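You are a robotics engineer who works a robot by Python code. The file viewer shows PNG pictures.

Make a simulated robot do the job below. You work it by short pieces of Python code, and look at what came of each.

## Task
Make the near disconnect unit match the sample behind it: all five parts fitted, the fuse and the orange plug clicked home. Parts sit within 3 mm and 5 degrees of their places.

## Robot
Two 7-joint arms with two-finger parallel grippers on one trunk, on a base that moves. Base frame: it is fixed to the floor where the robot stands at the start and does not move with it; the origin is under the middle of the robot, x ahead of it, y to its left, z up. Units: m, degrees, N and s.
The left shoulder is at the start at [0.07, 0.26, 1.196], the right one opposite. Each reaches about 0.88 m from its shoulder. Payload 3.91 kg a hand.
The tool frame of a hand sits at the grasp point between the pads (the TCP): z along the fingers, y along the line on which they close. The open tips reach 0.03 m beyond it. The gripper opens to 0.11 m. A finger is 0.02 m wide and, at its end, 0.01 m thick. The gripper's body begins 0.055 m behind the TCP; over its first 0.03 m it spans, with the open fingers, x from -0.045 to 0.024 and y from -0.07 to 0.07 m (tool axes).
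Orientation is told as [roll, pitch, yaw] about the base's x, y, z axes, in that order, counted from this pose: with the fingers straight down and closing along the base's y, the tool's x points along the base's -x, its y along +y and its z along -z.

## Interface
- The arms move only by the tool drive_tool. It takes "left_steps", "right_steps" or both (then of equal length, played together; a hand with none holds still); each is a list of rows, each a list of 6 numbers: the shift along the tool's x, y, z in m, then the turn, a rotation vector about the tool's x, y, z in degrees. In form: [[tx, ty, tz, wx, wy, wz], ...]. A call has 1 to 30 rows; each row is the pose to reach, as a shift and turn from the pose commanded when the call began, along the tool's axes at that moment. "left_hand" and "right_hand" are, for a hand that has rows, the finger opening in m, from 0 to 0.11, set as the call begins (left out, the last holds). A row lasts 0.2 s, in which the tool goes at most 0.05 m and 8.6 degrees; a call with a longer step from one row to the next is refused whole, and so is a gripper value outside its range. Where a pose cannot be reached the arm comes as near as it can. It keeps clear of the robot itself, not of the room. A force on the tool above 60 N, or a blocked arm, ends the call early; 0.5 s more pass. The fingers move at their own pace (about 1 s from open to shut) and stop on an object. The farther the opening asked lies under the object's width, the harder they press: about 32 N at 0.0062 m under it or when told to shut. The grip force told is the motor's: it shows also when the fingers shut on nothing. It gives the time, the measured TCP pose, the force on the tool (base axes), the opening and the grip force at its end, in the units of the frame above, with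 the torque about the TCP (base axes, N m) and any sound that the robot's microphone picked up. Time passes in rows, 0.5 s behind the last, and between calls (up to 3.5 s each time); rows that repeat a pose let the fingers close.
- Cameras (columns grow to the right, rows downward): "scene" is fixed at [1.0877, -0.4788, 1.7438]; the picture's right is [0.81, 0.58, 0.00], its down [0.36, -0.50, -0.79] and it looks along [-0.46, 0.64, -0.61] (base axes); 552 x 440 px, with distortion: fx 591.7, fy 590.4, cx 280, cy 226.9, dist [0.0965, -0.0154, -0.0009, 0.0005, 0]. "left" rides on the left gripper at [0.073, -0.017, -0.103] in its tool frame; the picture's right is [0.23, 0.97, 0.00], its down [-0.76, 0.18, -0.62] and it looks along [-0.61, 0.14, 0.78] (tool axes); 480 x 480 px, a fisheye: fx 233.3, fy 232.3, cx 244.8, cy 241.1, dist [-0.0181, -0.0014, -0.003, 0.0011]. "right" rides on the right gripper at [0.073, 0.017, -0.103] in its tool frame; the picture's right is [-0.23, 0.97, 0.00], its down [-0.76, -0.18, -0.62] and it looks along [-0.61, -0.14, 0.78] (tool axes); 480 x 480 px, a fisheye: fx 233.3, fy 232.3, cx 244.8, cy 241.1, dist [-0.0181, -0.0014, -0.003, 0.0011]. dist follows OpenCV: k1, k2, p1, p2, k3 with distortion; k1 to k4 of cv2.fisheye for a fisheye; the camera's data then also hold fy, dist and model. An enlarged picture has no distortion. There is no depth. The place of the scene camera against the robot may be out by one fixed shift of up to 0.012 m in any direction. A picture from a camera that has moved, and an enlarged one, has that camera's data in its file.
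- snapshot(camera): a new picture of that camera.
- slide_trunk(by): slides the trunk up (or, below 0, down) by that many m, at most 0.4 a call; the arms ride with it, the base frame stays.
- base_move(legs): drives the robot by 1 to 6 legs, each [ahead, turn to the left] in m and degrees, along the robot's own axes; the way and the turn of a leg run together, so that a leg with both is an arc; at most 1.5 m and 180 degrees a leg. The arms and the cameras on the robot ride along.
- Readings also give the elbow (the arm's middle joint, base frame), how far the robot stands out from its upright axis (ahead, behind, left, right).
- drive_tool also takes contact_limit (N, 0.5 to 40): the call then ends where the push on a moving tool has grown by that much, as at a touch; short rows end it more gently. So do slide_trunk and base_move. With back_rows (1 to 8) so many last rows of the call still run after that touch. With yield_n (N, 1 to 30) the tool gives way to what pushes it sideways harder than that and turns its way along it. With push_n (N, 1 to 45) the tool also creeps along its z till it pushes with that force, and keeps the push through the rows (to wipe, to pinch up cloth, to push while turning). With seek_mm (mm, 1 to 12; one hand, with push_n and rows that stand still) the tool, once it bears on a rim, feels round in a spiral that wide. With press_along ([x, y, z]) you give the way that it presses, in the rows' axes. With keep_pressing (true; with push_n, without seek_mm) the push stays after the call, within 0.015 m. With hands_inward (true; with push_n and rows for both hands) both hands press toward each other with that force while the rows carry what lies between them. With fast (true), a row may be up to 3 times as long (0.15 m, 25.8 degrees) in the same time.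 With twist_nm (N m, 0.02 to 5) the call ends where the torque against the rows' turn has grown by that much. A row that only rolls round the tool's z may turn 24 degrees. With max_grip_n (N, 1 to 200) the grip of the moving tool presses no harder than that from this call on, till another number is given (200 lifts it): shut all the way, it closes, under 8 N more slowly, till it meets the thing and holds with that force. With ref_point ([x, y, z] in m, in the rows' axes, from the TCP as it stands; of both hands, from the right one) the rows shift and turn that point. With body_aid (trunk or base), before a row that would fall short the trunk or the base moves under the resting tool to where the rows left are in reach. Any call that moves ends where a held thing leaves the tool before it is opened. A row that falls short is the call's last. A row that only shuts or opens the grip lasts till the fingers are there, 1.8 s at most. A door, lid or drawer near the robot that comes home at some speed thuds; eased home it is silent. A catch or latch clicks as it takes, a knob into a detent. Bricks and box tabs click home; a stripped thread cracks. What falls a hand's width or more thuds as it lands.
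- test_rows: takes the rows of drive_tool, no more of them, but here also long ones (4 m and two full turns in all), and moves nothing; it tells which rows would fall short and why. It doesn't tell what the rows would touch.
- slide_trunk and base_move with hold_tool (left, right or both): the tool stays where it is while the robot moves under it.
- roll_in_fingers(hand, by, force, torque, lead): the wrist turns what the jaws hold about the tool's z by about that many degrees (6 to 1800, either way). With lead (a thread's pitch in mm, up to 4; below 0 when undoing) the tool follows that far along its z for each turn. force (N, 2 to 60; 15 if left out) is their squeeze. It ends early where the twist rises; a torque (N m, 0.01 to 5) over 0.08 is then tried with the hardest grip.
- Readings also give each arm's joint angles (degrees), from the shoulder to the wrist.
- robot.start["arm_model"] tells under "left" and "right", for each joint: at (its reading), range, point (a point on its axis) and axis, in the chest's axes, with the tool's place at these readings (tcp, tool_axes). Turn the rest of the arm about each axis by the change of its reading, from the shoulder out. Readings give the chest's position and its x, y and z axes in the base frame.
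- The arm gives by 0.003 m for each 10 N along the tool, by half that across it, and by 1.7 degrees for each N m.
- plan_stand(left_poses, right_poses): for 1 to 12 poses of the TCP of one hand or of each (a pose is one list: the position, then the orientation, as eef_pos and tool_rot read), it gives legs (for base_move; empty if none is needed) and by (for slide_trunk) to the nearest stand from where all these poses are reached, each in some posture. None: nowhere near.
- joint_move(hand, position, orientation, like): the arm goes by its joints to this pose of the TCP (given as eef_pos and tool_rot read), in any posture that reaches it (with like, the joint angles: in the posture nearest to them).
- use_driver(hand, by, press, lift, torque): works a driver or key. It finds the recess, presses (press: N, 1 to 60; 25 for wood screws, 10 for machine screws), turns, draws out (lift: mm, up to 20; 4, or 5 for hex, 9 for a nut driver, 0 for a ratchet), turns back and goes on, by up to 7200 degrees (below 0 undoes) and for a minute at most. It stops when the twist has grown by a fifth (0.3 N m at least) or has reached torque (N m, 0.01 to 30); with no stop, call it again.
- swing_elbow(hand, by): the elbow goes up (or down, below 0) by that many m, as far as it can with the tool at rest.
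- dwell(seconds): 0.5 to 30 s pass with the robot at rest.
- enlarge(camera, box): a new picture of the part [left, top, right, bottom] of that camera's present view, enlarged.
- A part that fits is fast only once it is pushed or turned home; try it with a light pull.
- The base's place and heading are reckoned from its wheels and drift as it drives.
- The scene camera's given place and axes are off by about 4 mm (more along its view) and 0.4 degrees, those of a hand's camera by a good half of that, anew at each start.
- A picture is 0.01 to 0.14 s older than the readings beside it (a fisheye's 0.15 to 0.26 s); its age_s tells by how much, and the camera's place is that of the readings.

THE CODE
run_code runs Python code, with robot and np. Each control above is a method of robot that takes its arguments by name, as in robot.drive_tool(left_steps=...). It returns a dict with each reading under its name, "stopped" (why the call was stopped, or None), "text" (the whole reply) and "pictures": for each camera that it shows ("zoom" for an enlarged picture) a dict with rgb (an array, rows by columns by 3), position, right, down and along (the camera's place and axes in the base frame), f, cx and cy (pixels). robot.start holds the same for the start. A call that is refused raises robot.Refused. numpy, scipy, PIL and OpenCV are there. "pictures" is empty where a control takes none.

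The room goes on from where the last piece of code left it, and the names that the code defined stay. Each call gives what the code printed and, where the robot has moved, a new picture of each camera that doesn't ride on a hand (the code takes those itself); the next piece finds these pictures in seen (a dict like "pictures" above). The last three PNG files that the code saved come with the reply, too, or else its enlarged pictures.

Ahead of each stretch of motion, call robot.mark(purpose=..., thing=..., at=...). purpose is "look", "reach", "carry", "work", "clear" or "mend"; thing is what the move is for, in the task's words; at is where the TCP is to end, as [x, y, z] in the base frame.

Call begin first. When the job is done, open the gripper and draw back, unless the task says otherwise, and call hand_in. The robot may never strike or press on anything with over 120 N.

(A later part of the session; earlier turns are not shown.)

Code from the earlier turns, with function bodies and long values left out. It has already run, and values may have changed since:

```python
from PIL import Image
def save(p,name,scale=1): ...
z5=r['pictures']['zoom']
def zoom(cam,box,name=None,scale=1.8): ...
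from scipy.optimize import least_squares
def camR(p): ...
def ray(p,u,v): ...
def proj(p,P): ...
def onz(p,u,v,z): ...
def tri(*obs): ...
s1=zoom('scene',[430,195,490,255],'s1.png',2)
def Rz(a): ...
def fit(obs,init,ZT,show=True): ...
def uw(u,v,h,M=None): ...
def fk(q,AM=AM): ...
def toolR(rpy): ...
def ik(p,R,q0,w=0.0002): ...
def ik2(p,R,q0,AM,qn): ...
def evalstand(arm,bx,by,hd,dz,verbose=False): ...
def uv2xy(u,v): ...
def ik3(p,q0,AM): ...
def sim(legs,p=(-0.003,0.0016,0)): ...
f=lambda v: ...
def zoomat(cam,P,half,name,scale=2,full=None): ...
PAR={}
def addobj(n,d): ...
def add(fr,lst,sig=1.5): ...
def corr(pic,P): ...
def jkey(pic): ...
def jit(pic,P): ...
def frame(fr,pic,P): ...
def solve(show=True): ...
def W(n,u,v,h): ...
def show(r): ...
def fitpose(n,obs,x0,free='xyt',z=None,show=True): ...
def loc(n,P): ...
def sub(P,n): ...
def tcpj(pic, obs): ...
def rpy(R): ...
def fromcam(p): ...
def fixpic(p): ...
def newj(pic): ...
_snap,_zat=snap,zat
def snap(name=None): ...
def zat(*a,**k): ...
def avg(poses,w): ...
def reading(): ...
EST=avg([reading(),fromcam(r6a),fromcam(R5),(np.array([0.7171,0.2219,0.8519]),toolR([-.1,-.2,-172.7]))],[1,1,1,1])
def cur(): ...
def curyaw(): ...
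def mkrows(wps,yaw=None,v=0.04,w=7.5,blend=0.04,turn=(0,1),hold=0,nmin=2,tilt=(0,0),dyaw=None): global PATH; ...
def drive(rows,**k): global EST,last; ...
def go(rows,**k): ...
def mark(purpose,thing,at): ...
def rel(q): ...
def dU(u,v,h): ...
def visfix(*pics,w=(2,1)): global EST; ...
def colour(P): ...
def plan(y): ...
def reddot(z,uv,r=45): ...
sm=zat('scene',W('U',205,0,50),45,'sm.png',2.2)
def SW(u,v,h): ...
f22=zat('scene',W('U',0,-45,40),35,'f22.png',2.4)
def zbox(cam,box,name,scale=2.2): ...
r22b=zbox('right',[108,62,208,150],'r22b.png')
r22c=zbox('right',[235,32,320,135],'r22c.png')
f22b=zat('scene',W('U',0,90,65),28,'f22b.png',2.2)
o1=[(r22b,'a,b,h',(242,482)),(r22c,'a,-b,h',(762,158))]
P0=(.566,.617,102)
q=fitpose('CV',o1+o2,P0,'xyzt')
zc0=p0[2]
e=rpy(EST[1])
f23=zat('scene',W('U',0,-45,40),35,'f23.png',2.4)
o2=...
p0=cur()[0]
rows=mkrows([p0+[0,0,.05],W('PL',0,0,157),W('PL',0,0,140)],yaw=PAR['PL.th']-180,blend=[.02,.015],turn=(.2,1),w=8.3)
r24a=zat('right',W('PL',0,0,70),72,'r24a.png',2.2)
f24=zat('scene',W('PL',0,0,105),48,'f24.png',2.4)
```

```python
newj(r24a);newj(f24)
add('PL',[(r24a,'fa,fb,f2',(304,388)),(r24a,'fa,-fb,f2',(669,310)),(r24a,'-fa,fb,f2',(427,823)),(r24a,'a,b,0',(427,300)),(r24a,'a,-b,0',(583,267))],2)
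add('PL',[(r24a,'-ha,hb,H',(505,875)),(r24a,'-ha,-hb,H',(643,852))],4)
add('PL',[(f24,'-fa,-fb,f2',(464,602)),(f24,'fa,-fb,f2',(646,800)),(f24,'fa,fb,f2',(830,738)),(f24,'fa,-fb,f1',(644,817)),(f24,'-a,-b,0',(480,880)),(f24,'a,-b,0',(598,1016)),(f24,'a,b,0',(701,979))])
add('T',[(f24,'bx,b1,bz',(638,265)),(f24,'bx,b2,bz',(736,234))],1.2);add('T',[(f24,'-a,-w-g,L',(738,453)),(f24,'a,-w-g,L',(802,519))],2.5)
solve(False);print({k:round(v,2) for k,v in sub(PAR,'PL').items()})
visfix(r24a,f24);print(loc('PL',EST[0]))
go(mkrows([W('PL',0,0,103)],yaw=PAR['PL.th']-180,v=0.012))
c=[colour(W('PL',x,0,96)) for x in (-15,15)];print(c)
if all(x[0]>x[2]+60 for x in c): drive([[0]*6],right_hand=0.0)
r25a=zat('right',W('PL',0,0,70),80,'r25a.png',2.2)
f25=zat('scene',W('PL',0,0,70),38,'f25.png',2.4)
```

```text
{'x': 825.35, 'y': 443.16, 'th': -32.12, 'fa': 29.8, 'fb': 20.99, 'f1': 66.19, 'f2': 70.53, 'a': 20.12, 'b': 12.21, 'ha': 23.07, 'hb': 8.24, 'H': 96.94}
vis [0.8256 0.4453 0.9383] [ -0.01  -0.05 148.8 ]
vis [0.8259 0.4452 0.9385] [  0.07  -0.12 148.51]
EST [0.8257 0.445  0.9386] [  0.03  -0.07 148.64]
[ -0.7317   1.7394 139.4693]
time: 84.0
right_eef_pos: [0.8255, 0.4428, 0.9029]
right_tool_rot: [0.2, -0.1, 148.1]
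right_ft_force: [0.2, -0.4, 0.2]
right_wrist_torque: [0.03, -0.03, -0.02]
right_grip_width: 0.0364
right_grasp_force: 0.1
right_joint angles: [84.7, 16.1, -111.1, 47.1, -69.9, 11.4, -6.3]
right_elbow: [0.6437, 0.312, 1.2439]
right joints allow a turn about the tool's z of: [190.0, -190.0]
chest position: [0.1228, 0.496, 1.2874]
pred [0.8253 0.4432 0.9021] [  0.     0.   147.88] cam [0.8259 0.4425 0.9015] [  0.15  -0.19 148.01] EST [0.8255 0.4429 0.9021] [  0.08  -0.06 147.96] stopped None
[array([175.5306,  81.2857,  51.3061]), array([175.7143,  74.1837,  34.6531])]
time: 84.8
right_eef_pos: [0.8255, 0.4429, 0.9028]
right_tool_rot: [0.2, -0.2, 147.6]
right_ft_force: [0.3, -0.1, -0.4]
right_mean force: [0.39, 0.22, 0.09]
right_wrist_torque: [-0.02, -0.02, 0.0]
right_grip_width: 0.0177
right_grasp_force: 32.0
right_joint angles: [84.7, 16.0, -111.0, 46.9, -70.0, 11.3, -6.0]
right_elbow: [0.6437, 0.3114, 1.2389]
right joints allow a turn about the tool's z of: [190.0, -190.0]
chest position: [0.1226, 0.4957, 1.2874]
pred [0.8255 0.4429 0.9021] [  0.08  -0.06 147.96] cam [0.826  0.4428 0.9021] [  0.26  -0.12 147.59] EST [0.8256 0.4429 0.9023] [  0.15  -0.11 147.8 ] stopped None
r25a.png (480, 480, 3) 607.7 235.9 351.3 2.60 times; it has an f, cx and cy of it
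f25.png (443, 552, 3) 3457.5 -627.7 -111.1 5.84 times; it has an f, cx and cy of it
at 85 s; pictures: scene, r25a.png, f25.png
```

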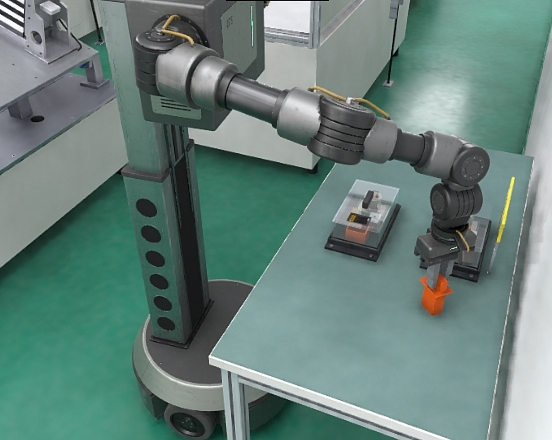

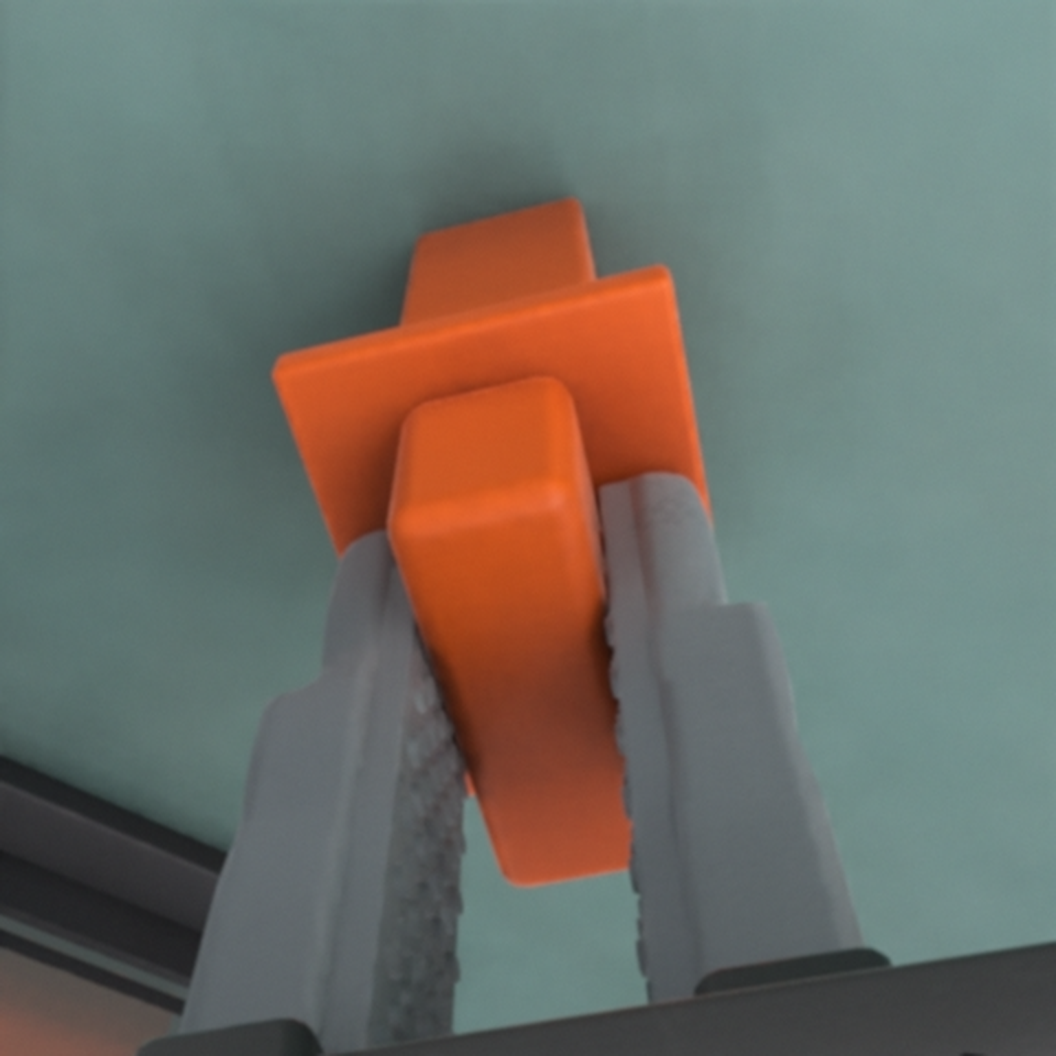

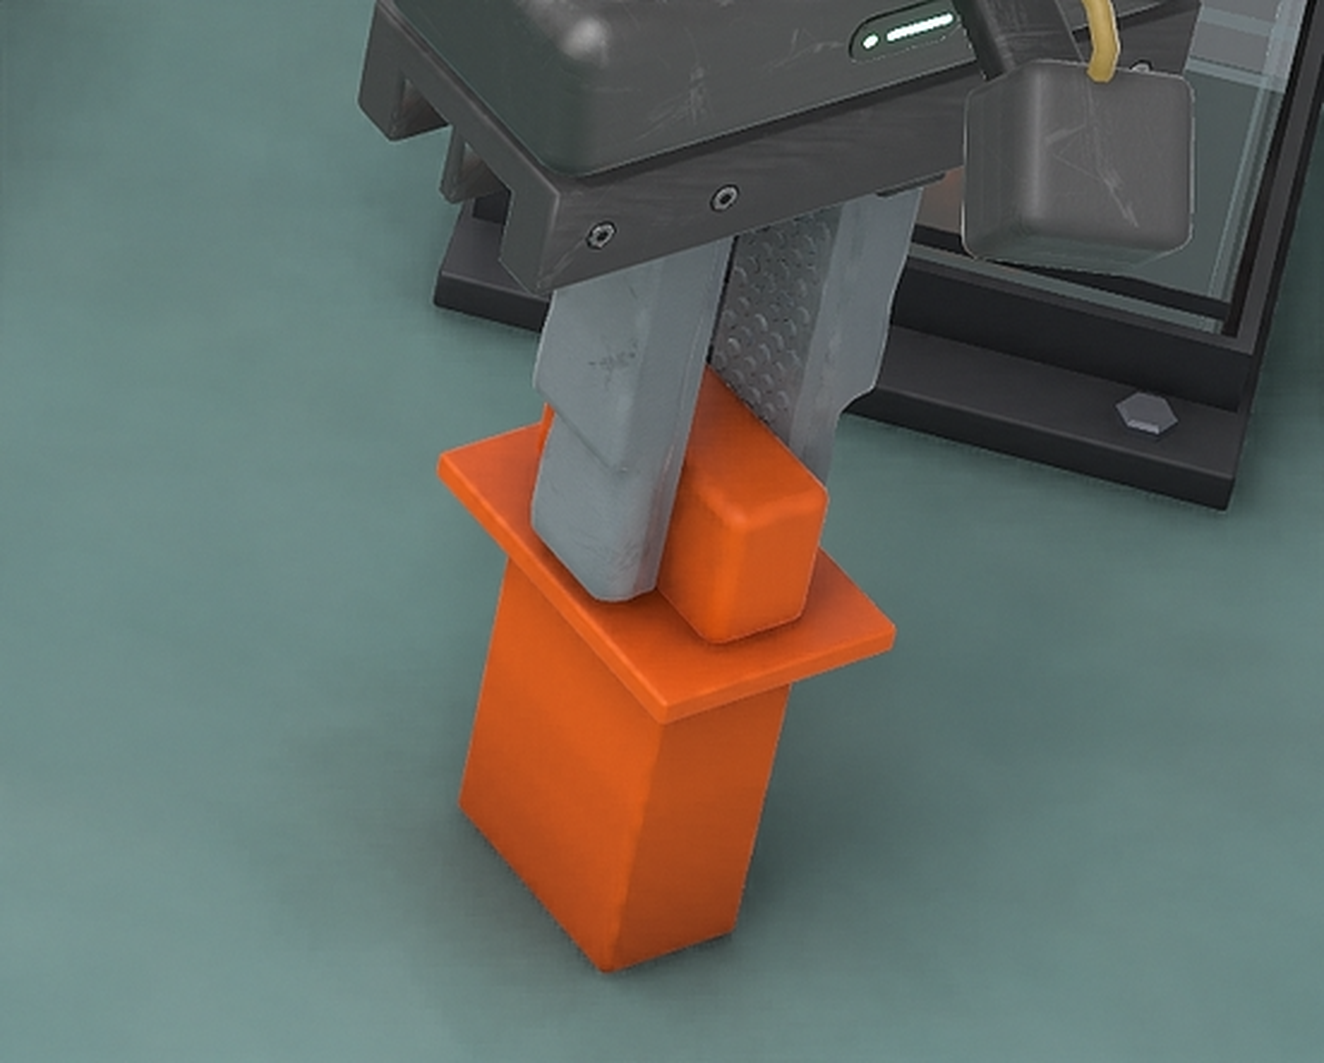

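```python
p0=cur()[0];sv=PAR['U.sv']
mark('carry','orange plug',W('U',0,sv,111))
hi=W('U',0,sv,201)
rows=mkrows([p0+[-.008,.004,.06],np.r_[(p0[:2]*.6+hi[:2]*.4),hi[2]],hi,W('U',0,sv,183)],yaw=PAR['U.th']-180,blend=[.04,.06,.014],turn=(.15,.85),v=.035)
go(rows)
r26a=zat('right',W('U',5,sv,85),72,'r26a.png',2.2)
f26=zat('scene',W('U',0,sv,105),38,'f26.png',2.4)
```

```text
time: 87.8
right_eef_pos: [0.58, 0.55, 0.9812]
right_tool_rot: [0.1, 0.2, -167.9]
right_ft_force: [0.1, -0.1, -1.4]
right_wrist_torque: [0.0, -0.02, 0.03]
right_grip_width: 0.0177
right_grasp_force: 32.2
right_joint angles: [98.5, 11.4, -111.3, 110.0, -69.0, 1.1, 13.1]
right_elbow: [0.6385, 0.3415, 1.3326]
right joints allow a turn about the tool's z of: [160.0, -190.0]
chest position: [0.1227, 0.4955, 1.2877]
pred [0.5804 0.5503 0.9821] [   0.      0.   -167.95] cam [0.5785 0.5505 0.9822] [   0.17    0.1  -168.  ] EST [0.5799 0.5503 0.9819] [   0.06    0.07 -167.95] stopped None
r26a.png (480, 480, 3) 625.3 238.9 493.4 2.68 times; it has an f, cx and cy of it
f26.png (443, 552, 3) 3446.4 -182.5 331.3 5.82 times; it has an f, cx and cy of it
at 88 s; pictures: scene, r26a.png, f26.png
```

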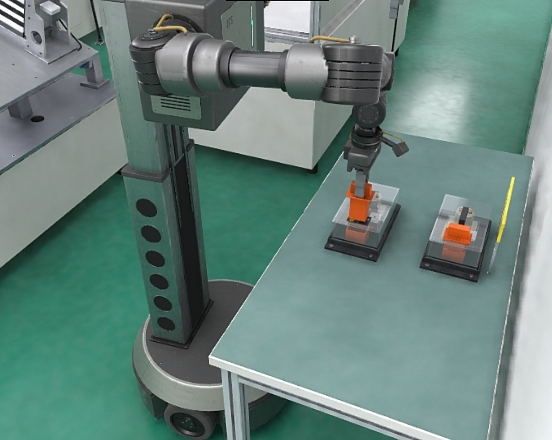

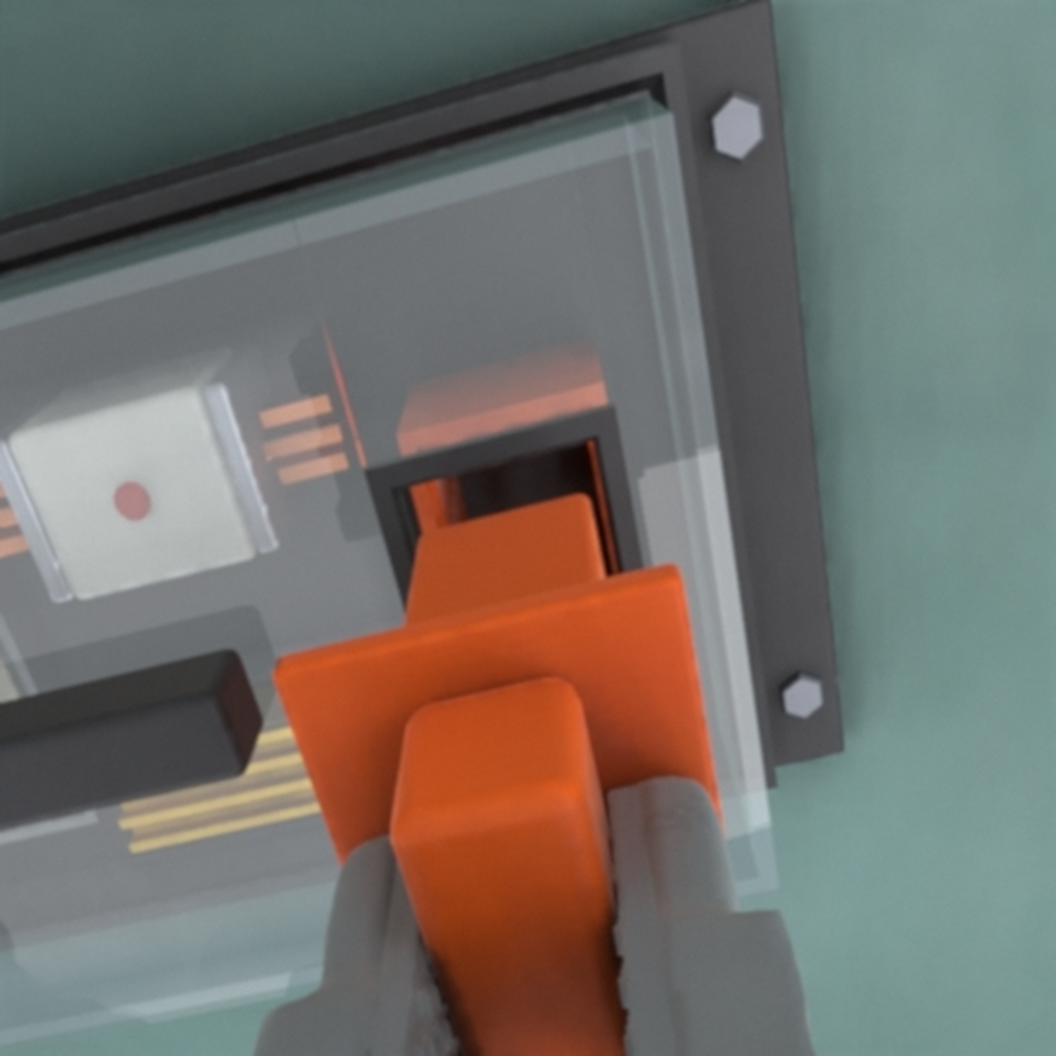

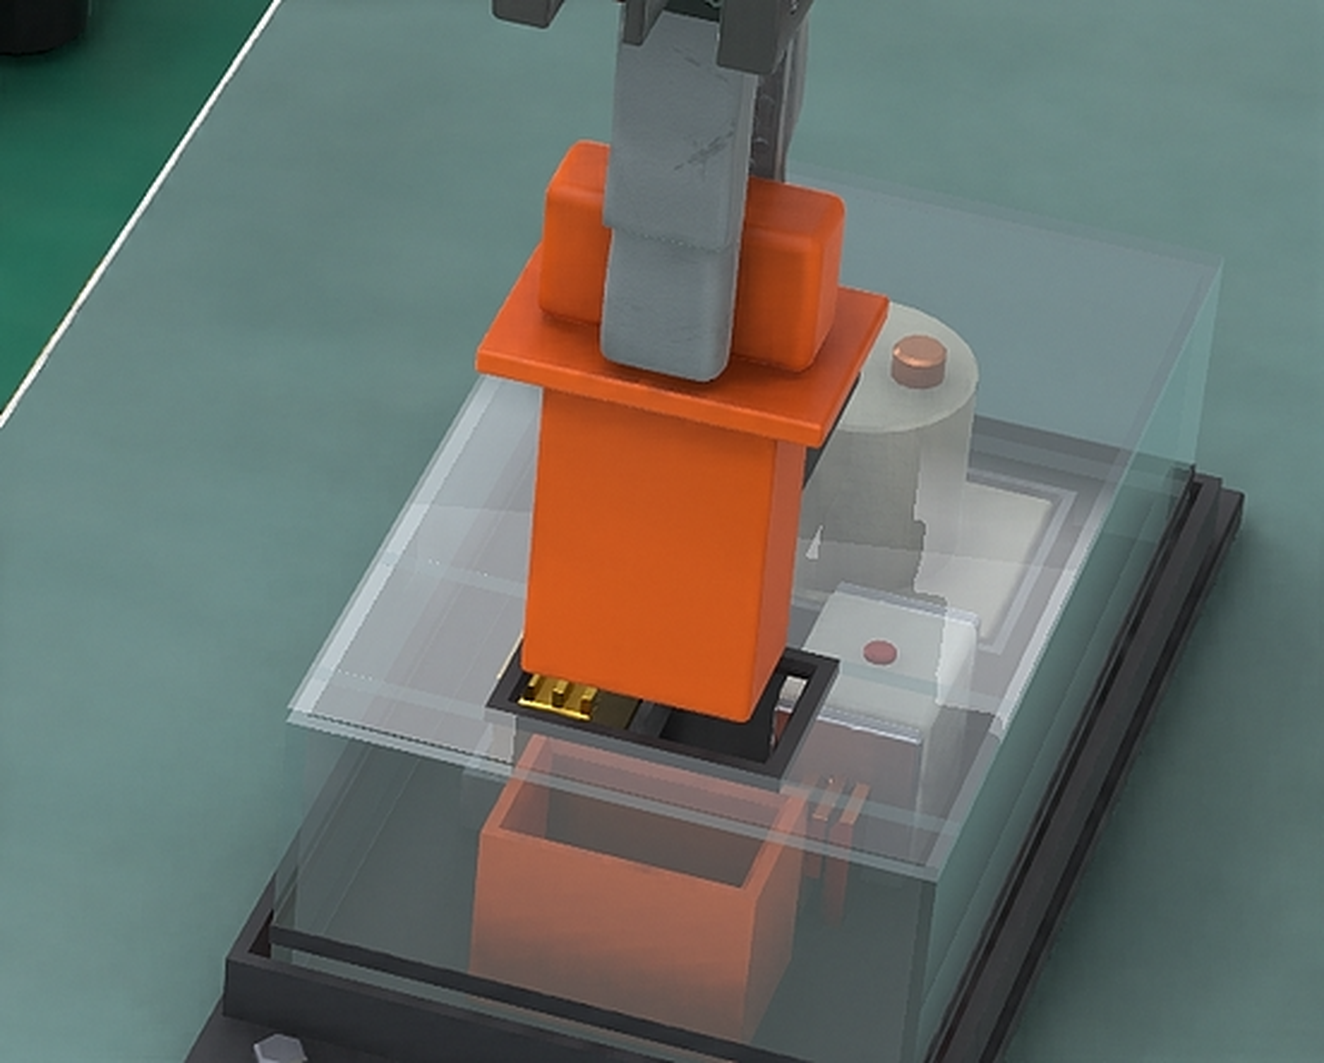

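```python
newj(r26a)
add('U',[(r26a,'bu,-bv,bh',(737,127)),(r26a,'-bu,-bv,bh',(802,696)),(r26a,'-ru,-rv,rh',(776,786)),(r26a,'su+sa,sv+sb,sh',(396,433)),(r26a,'su+sa,sv-sb,sh',(605,379)),(r26a,'fu+fa,fv-fi,fh',(259,412)),(r26a,'fu+fa,fv-fo,fh',(327,394)),(r26a,'fu-fa,fv-fi,fh',(283,485)),(r26a,'fu-fa,fv-fo,fh',(349,468))],1.5)
add('U',[(f26,'su-sa,sv-sb,sh',(481,830)),(f26,'su+sa,sv-sb,sh',(757,898)),(f26,'-ru,-rv,rh',(227,957)),(f26,'ru,rv,rh',(1222,479))])
solve(False)
o1=[(r26a,'fa,fb,f2',(273,674)),(r26a,'fa,-fb,f2',(681,574)),(r26a,'a,b,0',(422,534)),(r26a,'a,-b,0',(588,490))]
o2=[(f26,'-fa,-fb,f2',(476,349)),(f26,'fa,-fb,f2',(824,428)),(f26,'fa,fb,f2',(891,297)),(f26,'fa,-fb,f1',(821,449)),(f26,'-fa,-fb,f1',(475,371)),(f26,'-a,-b,0',(520,670)),(f26,'a,-b,0',(748,725)),(f26,'a,b,0',(787,647))]
P0=(.58,.55,12)
q=fitpose('PL',o1+o2,P0,'xyztab');rel(q);rel(fitpose('PL',o1+o2,P0,'xyzt'))
print('tcp in unit',loc('U',EST[0]),loc('U',frame('T',r26a,PAR)[0]),rpy(frame('T',r26a,PAR)[1]),PAR['U.su'],PAR['U.sv'])
zw=W('U',0,0,7.5+65.6)[2]
print('window',[loc('U',onz(corr(f26,PAR),*uv,zw)).round(1) for uv in [(486,706),(840,659),(781,777)]],[loc('U',onz(corr(r26a,PAR),*uv,zw)).round(1) for uv in [(365,469),(613,405)]])
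```

```text
PL {'x': 578.65, 'y': 550.19, 'z': 877.69, 't': 12.53, 'a': -0.07, 'b': -0.41} res [ 0. -4. -1. -3.  0. -3. -1. -1. -0.  1. -3. -3. -4. -3. -2. -2. -1.  0.  0.  1. -3. -2. -3. -2.]
  in unit [ -1.67 -67.82  78.6 ] angle 0.48
PL {'x': 578.32, 'y': 550.2, 'z': 877.8, 't': 12.63, 'a': 0, 'b': 0} res [ 0. -6. -1. -6.  0. -1. -2.  1.  1.  1. -2. -1. -3. -3. -2. -1.  0. -0. -1. -0. -5. -2. -5. -3.]
  in unit [ -1.99 -67.74  78.71] angle 0.58
tcp in unit [ -0.4649 -68.0061 182.8221] [ -1.7304 -67.435  182.7992] [   0.2309    0.2004 -167.9629] 0.015672299088399292 -68.12173001103929
window [array([-26. , -85.1,  73.1]), array([ 27. , -48.2,  73.1]), array([ 26.9, -84.9,  73.1])] [array([ 27.1, -49. ,  73.1]), array([ 27.2, -85.7,  73.1])]
at 88 s; pictures: none, as the robot has not moved
```

```python
p0=cur()[0];zp0=p0[2];e=rpy(EST[1])
rows=mkrows([p0+dU(1.8,-.3,-4),p0+dU(1.8,-.3,-73)],yaw=curyaw()-.4,v=0.005,blend=.002,turn=(0,.2),tilt=(e[0],e[1]+.15))
go(rows,contact_limit=8)
print('down',(zp0-EST[0][2])*1000)
f27=zat('scene',W('U',0,sv,65),34,'f27.png',2.4)
```

```text
time: 91.6
right_eef_pos: [0.5814, 0.5504, 0.927]
right_tool_rot: [0.3, 0.0, -168.6]
right_ft_force: [-0.4, -0.6, -6.0]
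right_wrist_torque: [-0.05, 0.08, 0.01]
right_grip_width: 0.0177
right_grasp_force: 32.2
right_joint angles: [92.7, 10.2, -115.1, 105.4, -65.7, -3.8, 10.1]
right_elbow: [0.6393, 0.3466, 1.2929]
right joints allow a turn about the tool's z of: [160.0, -190.0]
chest position: [0.1219, 0.4948, 1.2869]
stopped in row 16 (right hand): the force on the tool changed by as much as was asked; the commanded pose now lies on the row's line, as far along as the tool got
pred [0.5817 0.5503 0.9089] [   0.06    0.22 -168.35] cam [0.5809 0.5491 0.9246] [   0.3    -0.01 -168.55] EST [0.5811 0.5498 0.9258] [   0.3    -0.01 -168.58] stopped stopped in row 16 (right hand): the force on the tool changed by as much as was asked; the commanded pose now lies on the row's line, as far along as the tool got
down 56.105944412575326
f27.png (443, 552, 3) 3848.9 -230.0 259.6 6.50 times; it has an f, cx and cy of it
at 92 s; pictures: scene, f27.png
```

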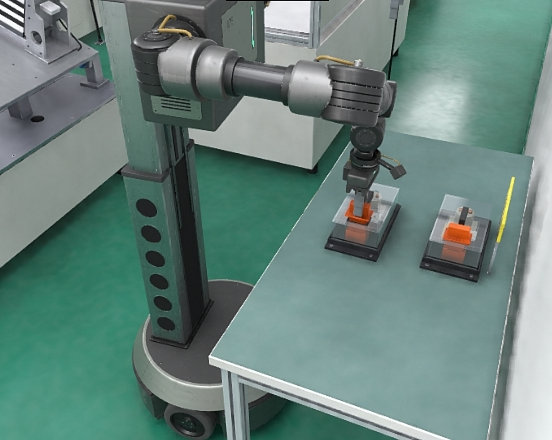

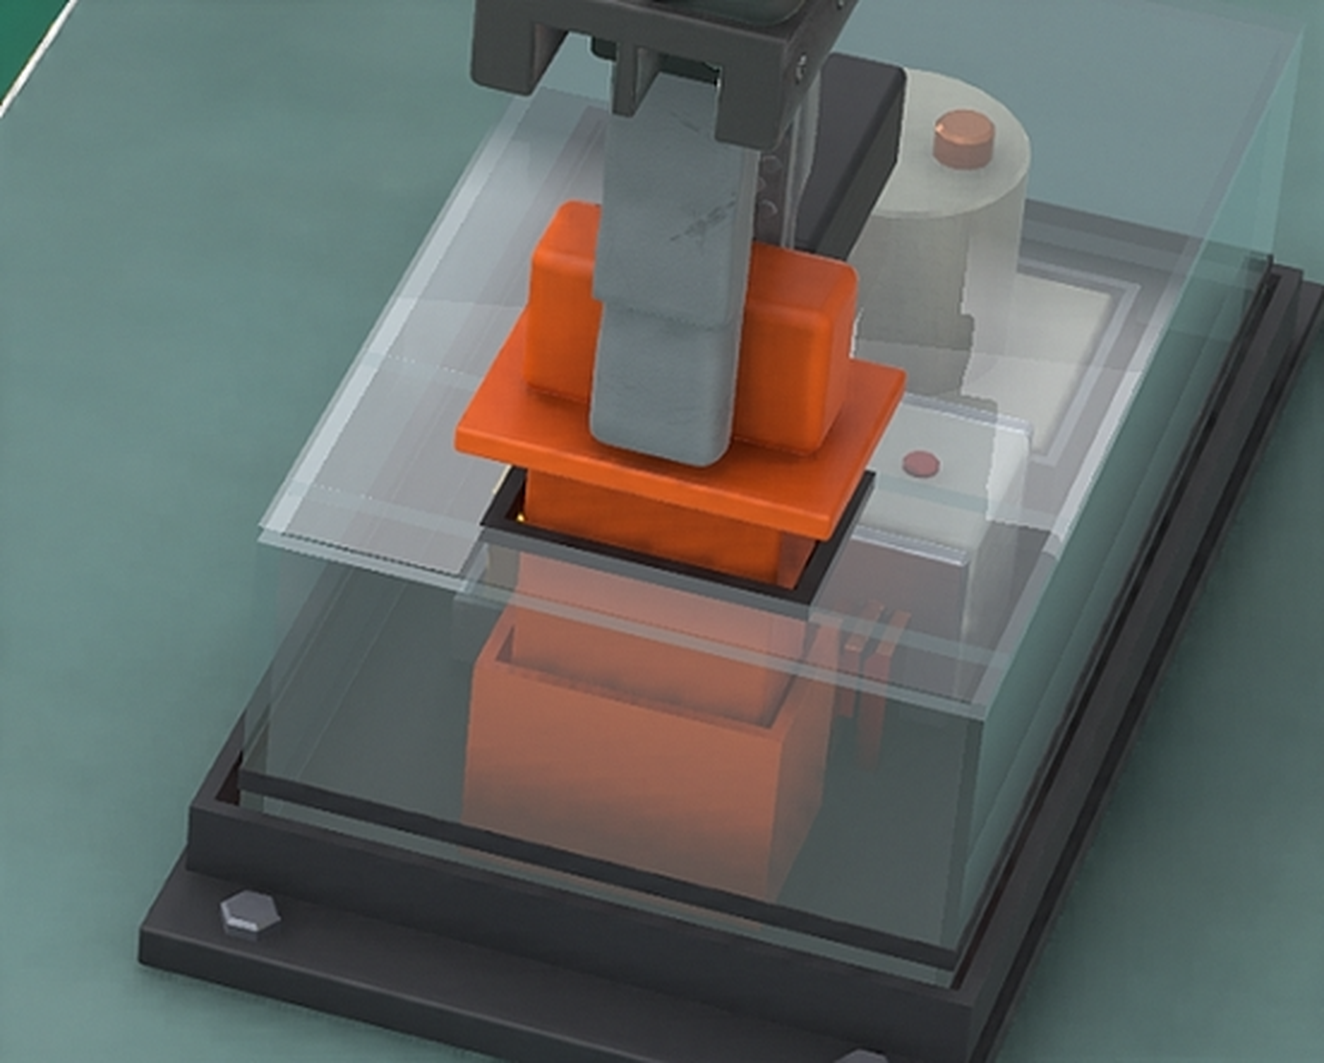

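```python
p0=cur()[0]
mark('work','orange plug',p0+[0,0,-.015])
drive([[0,0,.003*i,0,0,0] for i in range(1,11)],contact_limit=40)
print('down',(zp0-EST[0][2])*1000)
f28=zat('scene',W('U',0,sv,65),34,'f28.png',2.4)
```

```text
time: 93.9
right_eef_pos: [0.5826, 0.5508, 0.9098]
right_tool_rot: [0.3, 0.1, -168.5]
right_ft_force: [-2.6, -3.8, 30.3]
right_wrist_torque: [-0.14, 0.33, 0.01]
right_grip_width: 0.0177
right_grasp_force: 31.9
right_joint angles: [90.7, 10.0, -115.9, 103.1, -64.9, -5.0, 8.2]
right_elbow: [0.6404, 0.3502, 1.2793]
right joints allow a turn about the tool's z of: [170.0, -190.0]
chest position: [0.1192, 0.4942, 1.2867]
heard: snap
pred [0.5812 0.5496 0.8958] [   0.3    -0.01 -168.58] cam [0.582  0.5493 0.9095] [   0.22    0.13 -168.41] EST [0.5817 0.5498 0.902 ] [   0.28    0.05 -168.52] stopped None
down 79.96219814322092
f28.png (443, 552, 3) 3848.9 -230.0 259.6 6.50 times; it has an f, cx and cy of it
at 94 s; pictures: scene, f28.png
```

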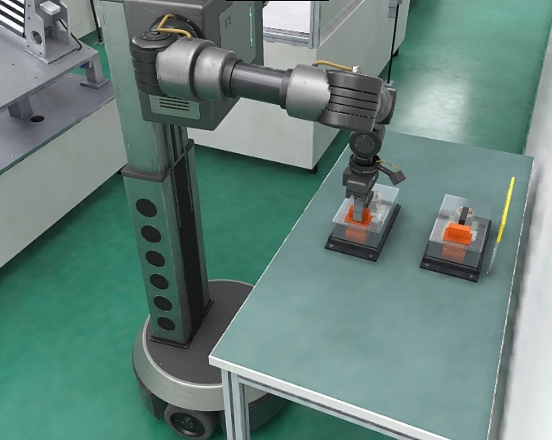

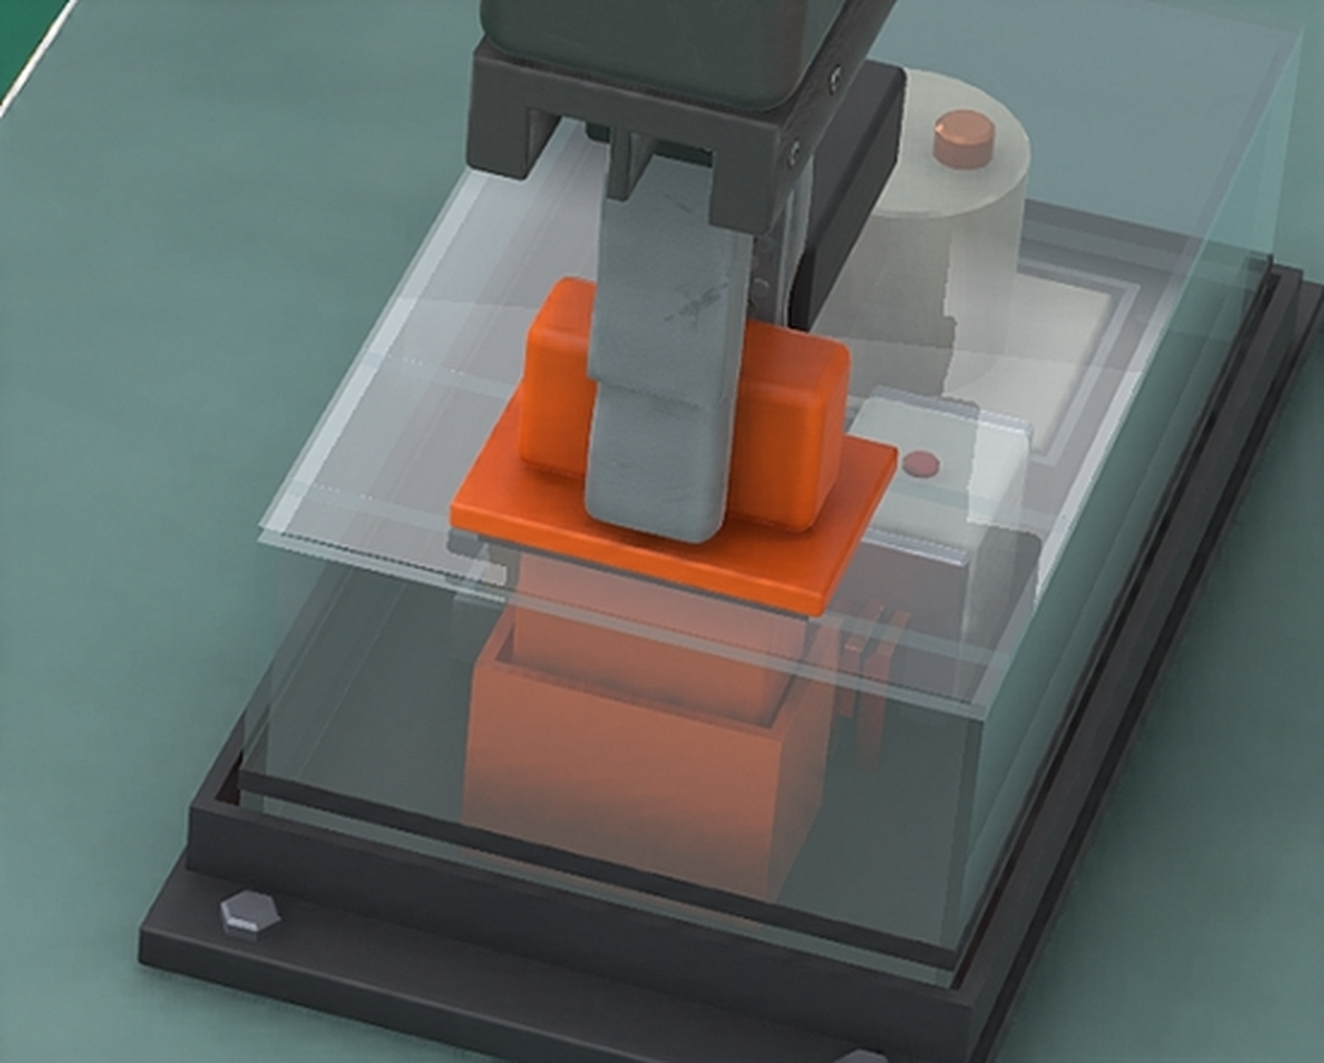

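```python
drive([[0,0,-z,0,0,0] for z in (.004,.008,.012,.0145,.0155)])
f29=zat('scene',W('U',0,sv,65),34,'f29.png',2.4)
d=np.abs(f29['rgb'].astype(int)-f28['rgb'].astype(int)).clip(0,60)*4
Image.fromarray(d.astype(np.uint8)).save('d.png')
```

```text
time: 95.0
right_eef_pos: [0.5828, 0.5507, 0.9099]
right_tool_rot: [0.2, 0.1, -168.5]
right_ft_force: [-2.4, -0.2, -6.4]
right_wrist_torque: [0.01, 0.11, 0.02]
right_grip_width: 0.0177
right_grasp_force: 31.7
right_joint angles: [90.9, 10.1, -115.6, 104.1, -65.1, -5.4, 8.9]
right_elbow: [0.6394, 0.3504, 1.2759]
right joints allow a turn about the tool's z of: [160.0, -190.0]
chest position: [0.1232, 0.4964, 1.2866]
pred [0.5816 0.5499 0.9175] [   0.28    0.05 -168.52] cam [0.5821 0.5492 0.9095] [   0.14    0.11 -168.4 ] EST [0.582  0.5499 0.914 ] [   0.23    0.07 -168.49] stopped None
f29.png (443, 552, 3) 3848.9 -230.0 259.6 6.50 times; it has an f, cx and cy of it
at 95 s; pictures: scene, f29.png, d.png
```

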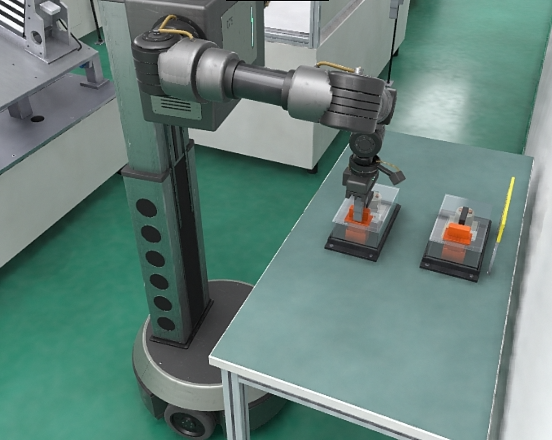

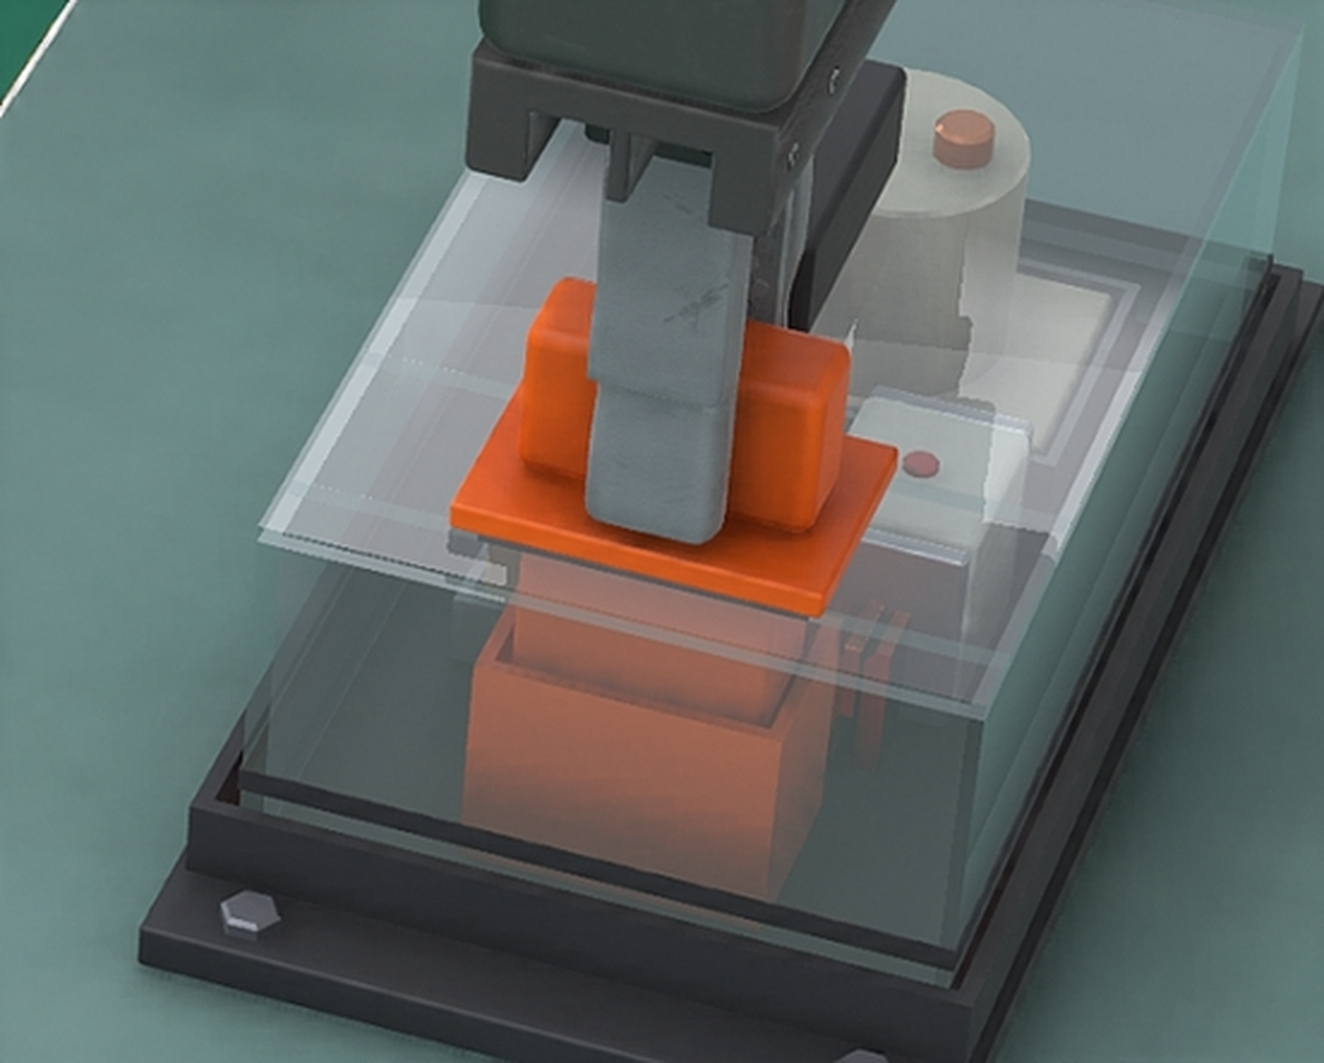

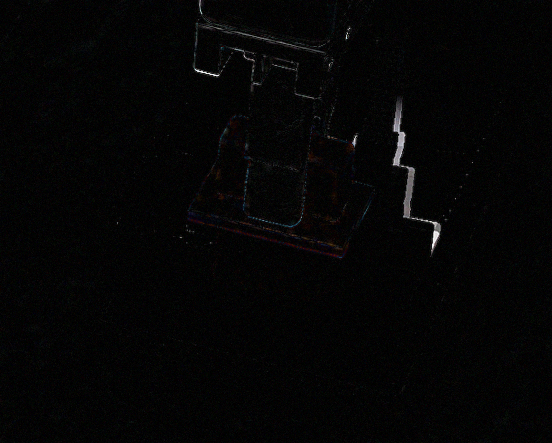

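```python
def fith(pic,Wf,obs):
    d=sub(PAR,'PL');c=corr(pic,PAR)
    s=least_squares(lambda x:np.concatenate([proj(c,Wf(*(np.array(eval(e,{},d))+[x[0],PAR['U.sv'],x[1]])))[0]-uv for e,uv in obs]),[0,7.5]);return s.x,s.fun.round(0)
qs=fitpose('U',[(sm,'-bu,-bv,bh',(387,857)),(sm,'-ru,-rv,rh',(338,781)),(sm,'ru,-rv,rh',(937,929)),(sm,'ru,rv,rh',(1066,380)),(sm,'cu-ca,cv+cb,ch',(614,316)),(sm,'cu+ca,cv+cb,ch',(951,392)),(z5,'-bu,-bv,bh',(366,94)),(z5,'bu,-bv,bh',(803,206))],(.76,.66,12))
print('mine',fith(f29,lambda u,v,h:W('U',u,v,h),[('-fa,-fb,f2',(451,502)),('fa,-fb,f2',(825,595)),('fa,fb,f2',(899,449))]))
print('sample',fith(s1,SW,[('-fa,-fb,f2',(304,628)),('fa,-fb,f2',(696,718)),('fa,fb,f2',(736,567))]))
```

```text
U {'x': 786.88, 'y': 684.42, 'z': 799.1, 't': 12.09, 'a': 0, 'b': 0} res [-0.  0.  2.  0. -1.  2. -1. -0.  2. -1. -1. -1. -0. -0. -0. -0.]
mine (array([0.2293, 7.8508]), array([ 1.,  3., -1.,  1.,  0., -4.]))
sample (array([0.4768, 8.153 ]), array([ 2., -0., -2.,  2., -0., -2.]))
at 95 s; pictures: none, as the robot has not moved
```

```python
EST=avg([reading(),fromcam(_snap())],[1,1]);p0=EST[0]
end=p0+np.array([-.05,0,.15])
mark('clear','orange plug',end)
drive([[0]*6],right_hand=0.034)
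p0=cur()[0]
go(mkrows([p0+[0,0,.08],end],blend=.035,v=.035))
a=zat('scene',W('U',0,-10,45),42,'a.png',2.2)
b=zat('scene',SW(0,-10,45),42,'b.png',2.2)
c=zat('right',W('U',0,-5,30),85,'c.png',2.2)
```

```text
time: 96.5
right_eef_pos: [0.5831, 0.5512, 0.91]
right_tool_rot: [0.2, 0.0, -168.5]
right_ft_force: [-0.3, 0.6, 0.3]
right_mean force: [-0.32, -0.28, -1.05]
right_wrist_torque: [0.01, 0.01, 0.04]
right_grip_width: 0.0334
right_grasp_force: 0.2
right_joint angles: [90.8, 10.1, -115.6, 103.9, -65.1, -5.3, 8.7]
right_elbow: [0.6394, 0.3504, 1.2759]
right joints allow a turn about the tool's z of: [160.0, -190.0]
chest position: [0.1229, 0.4965, 1.2869]
pred [0.5825 0.5499 0.9097] [   0.17    0.1  -168.45] cam [0.5824 0.5496 0.9096] [   0.16    0.09 -168.41] EST [0.5826 0.5502 0.9098] [   0.17    0.08 -168.45] stopped None
time: 98.2
right_eef_pos: [0.5299, 0.5494, 1.0639]
right_tool_rot: [0.0, 0.4, -168.4]
right_ft_force: [-0.3, 1.3, 0.2]
right_wrist_torque: [0.0, -0.01, 0.03]
right_grip_width: 0.0334
right_grasp_force: 0.0
right_joint angles: [110.2, 9.9, -106.7, 122.4, -68.7, 9.6, 27.6]
right_elbow: [0.6206, 0.3444, 1.4063]
right joints allow a turn about the tool's z of: [140.0, -200.0]
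chest position: [0.123, 0.4965, 1.2871]
pred [0.5325 0.5499 1.0597] [   0.      0.   -168.45] cam [0.5307 0.5489 1.0623] [  -0.01    0.4  -168.46] EST [0.5315 0.5496 1.0612] [  -0.      0.18 -168.44] stopped None
a.png (443, 552, 3) 3117.0 -164.8 284.2 5.27 times; it has an f, cx and cy of it
b.png (443, 552, 3) 3129.1 -660.7 194.3 5.29 times; it has an f, cx and cy of it
c.png (480, 480, 3) 332.1 363.6 536.8 1.42 times; it has an f, cx and cy of it
at 98 s; pictures: scene, a.png, b.png, c.png
```

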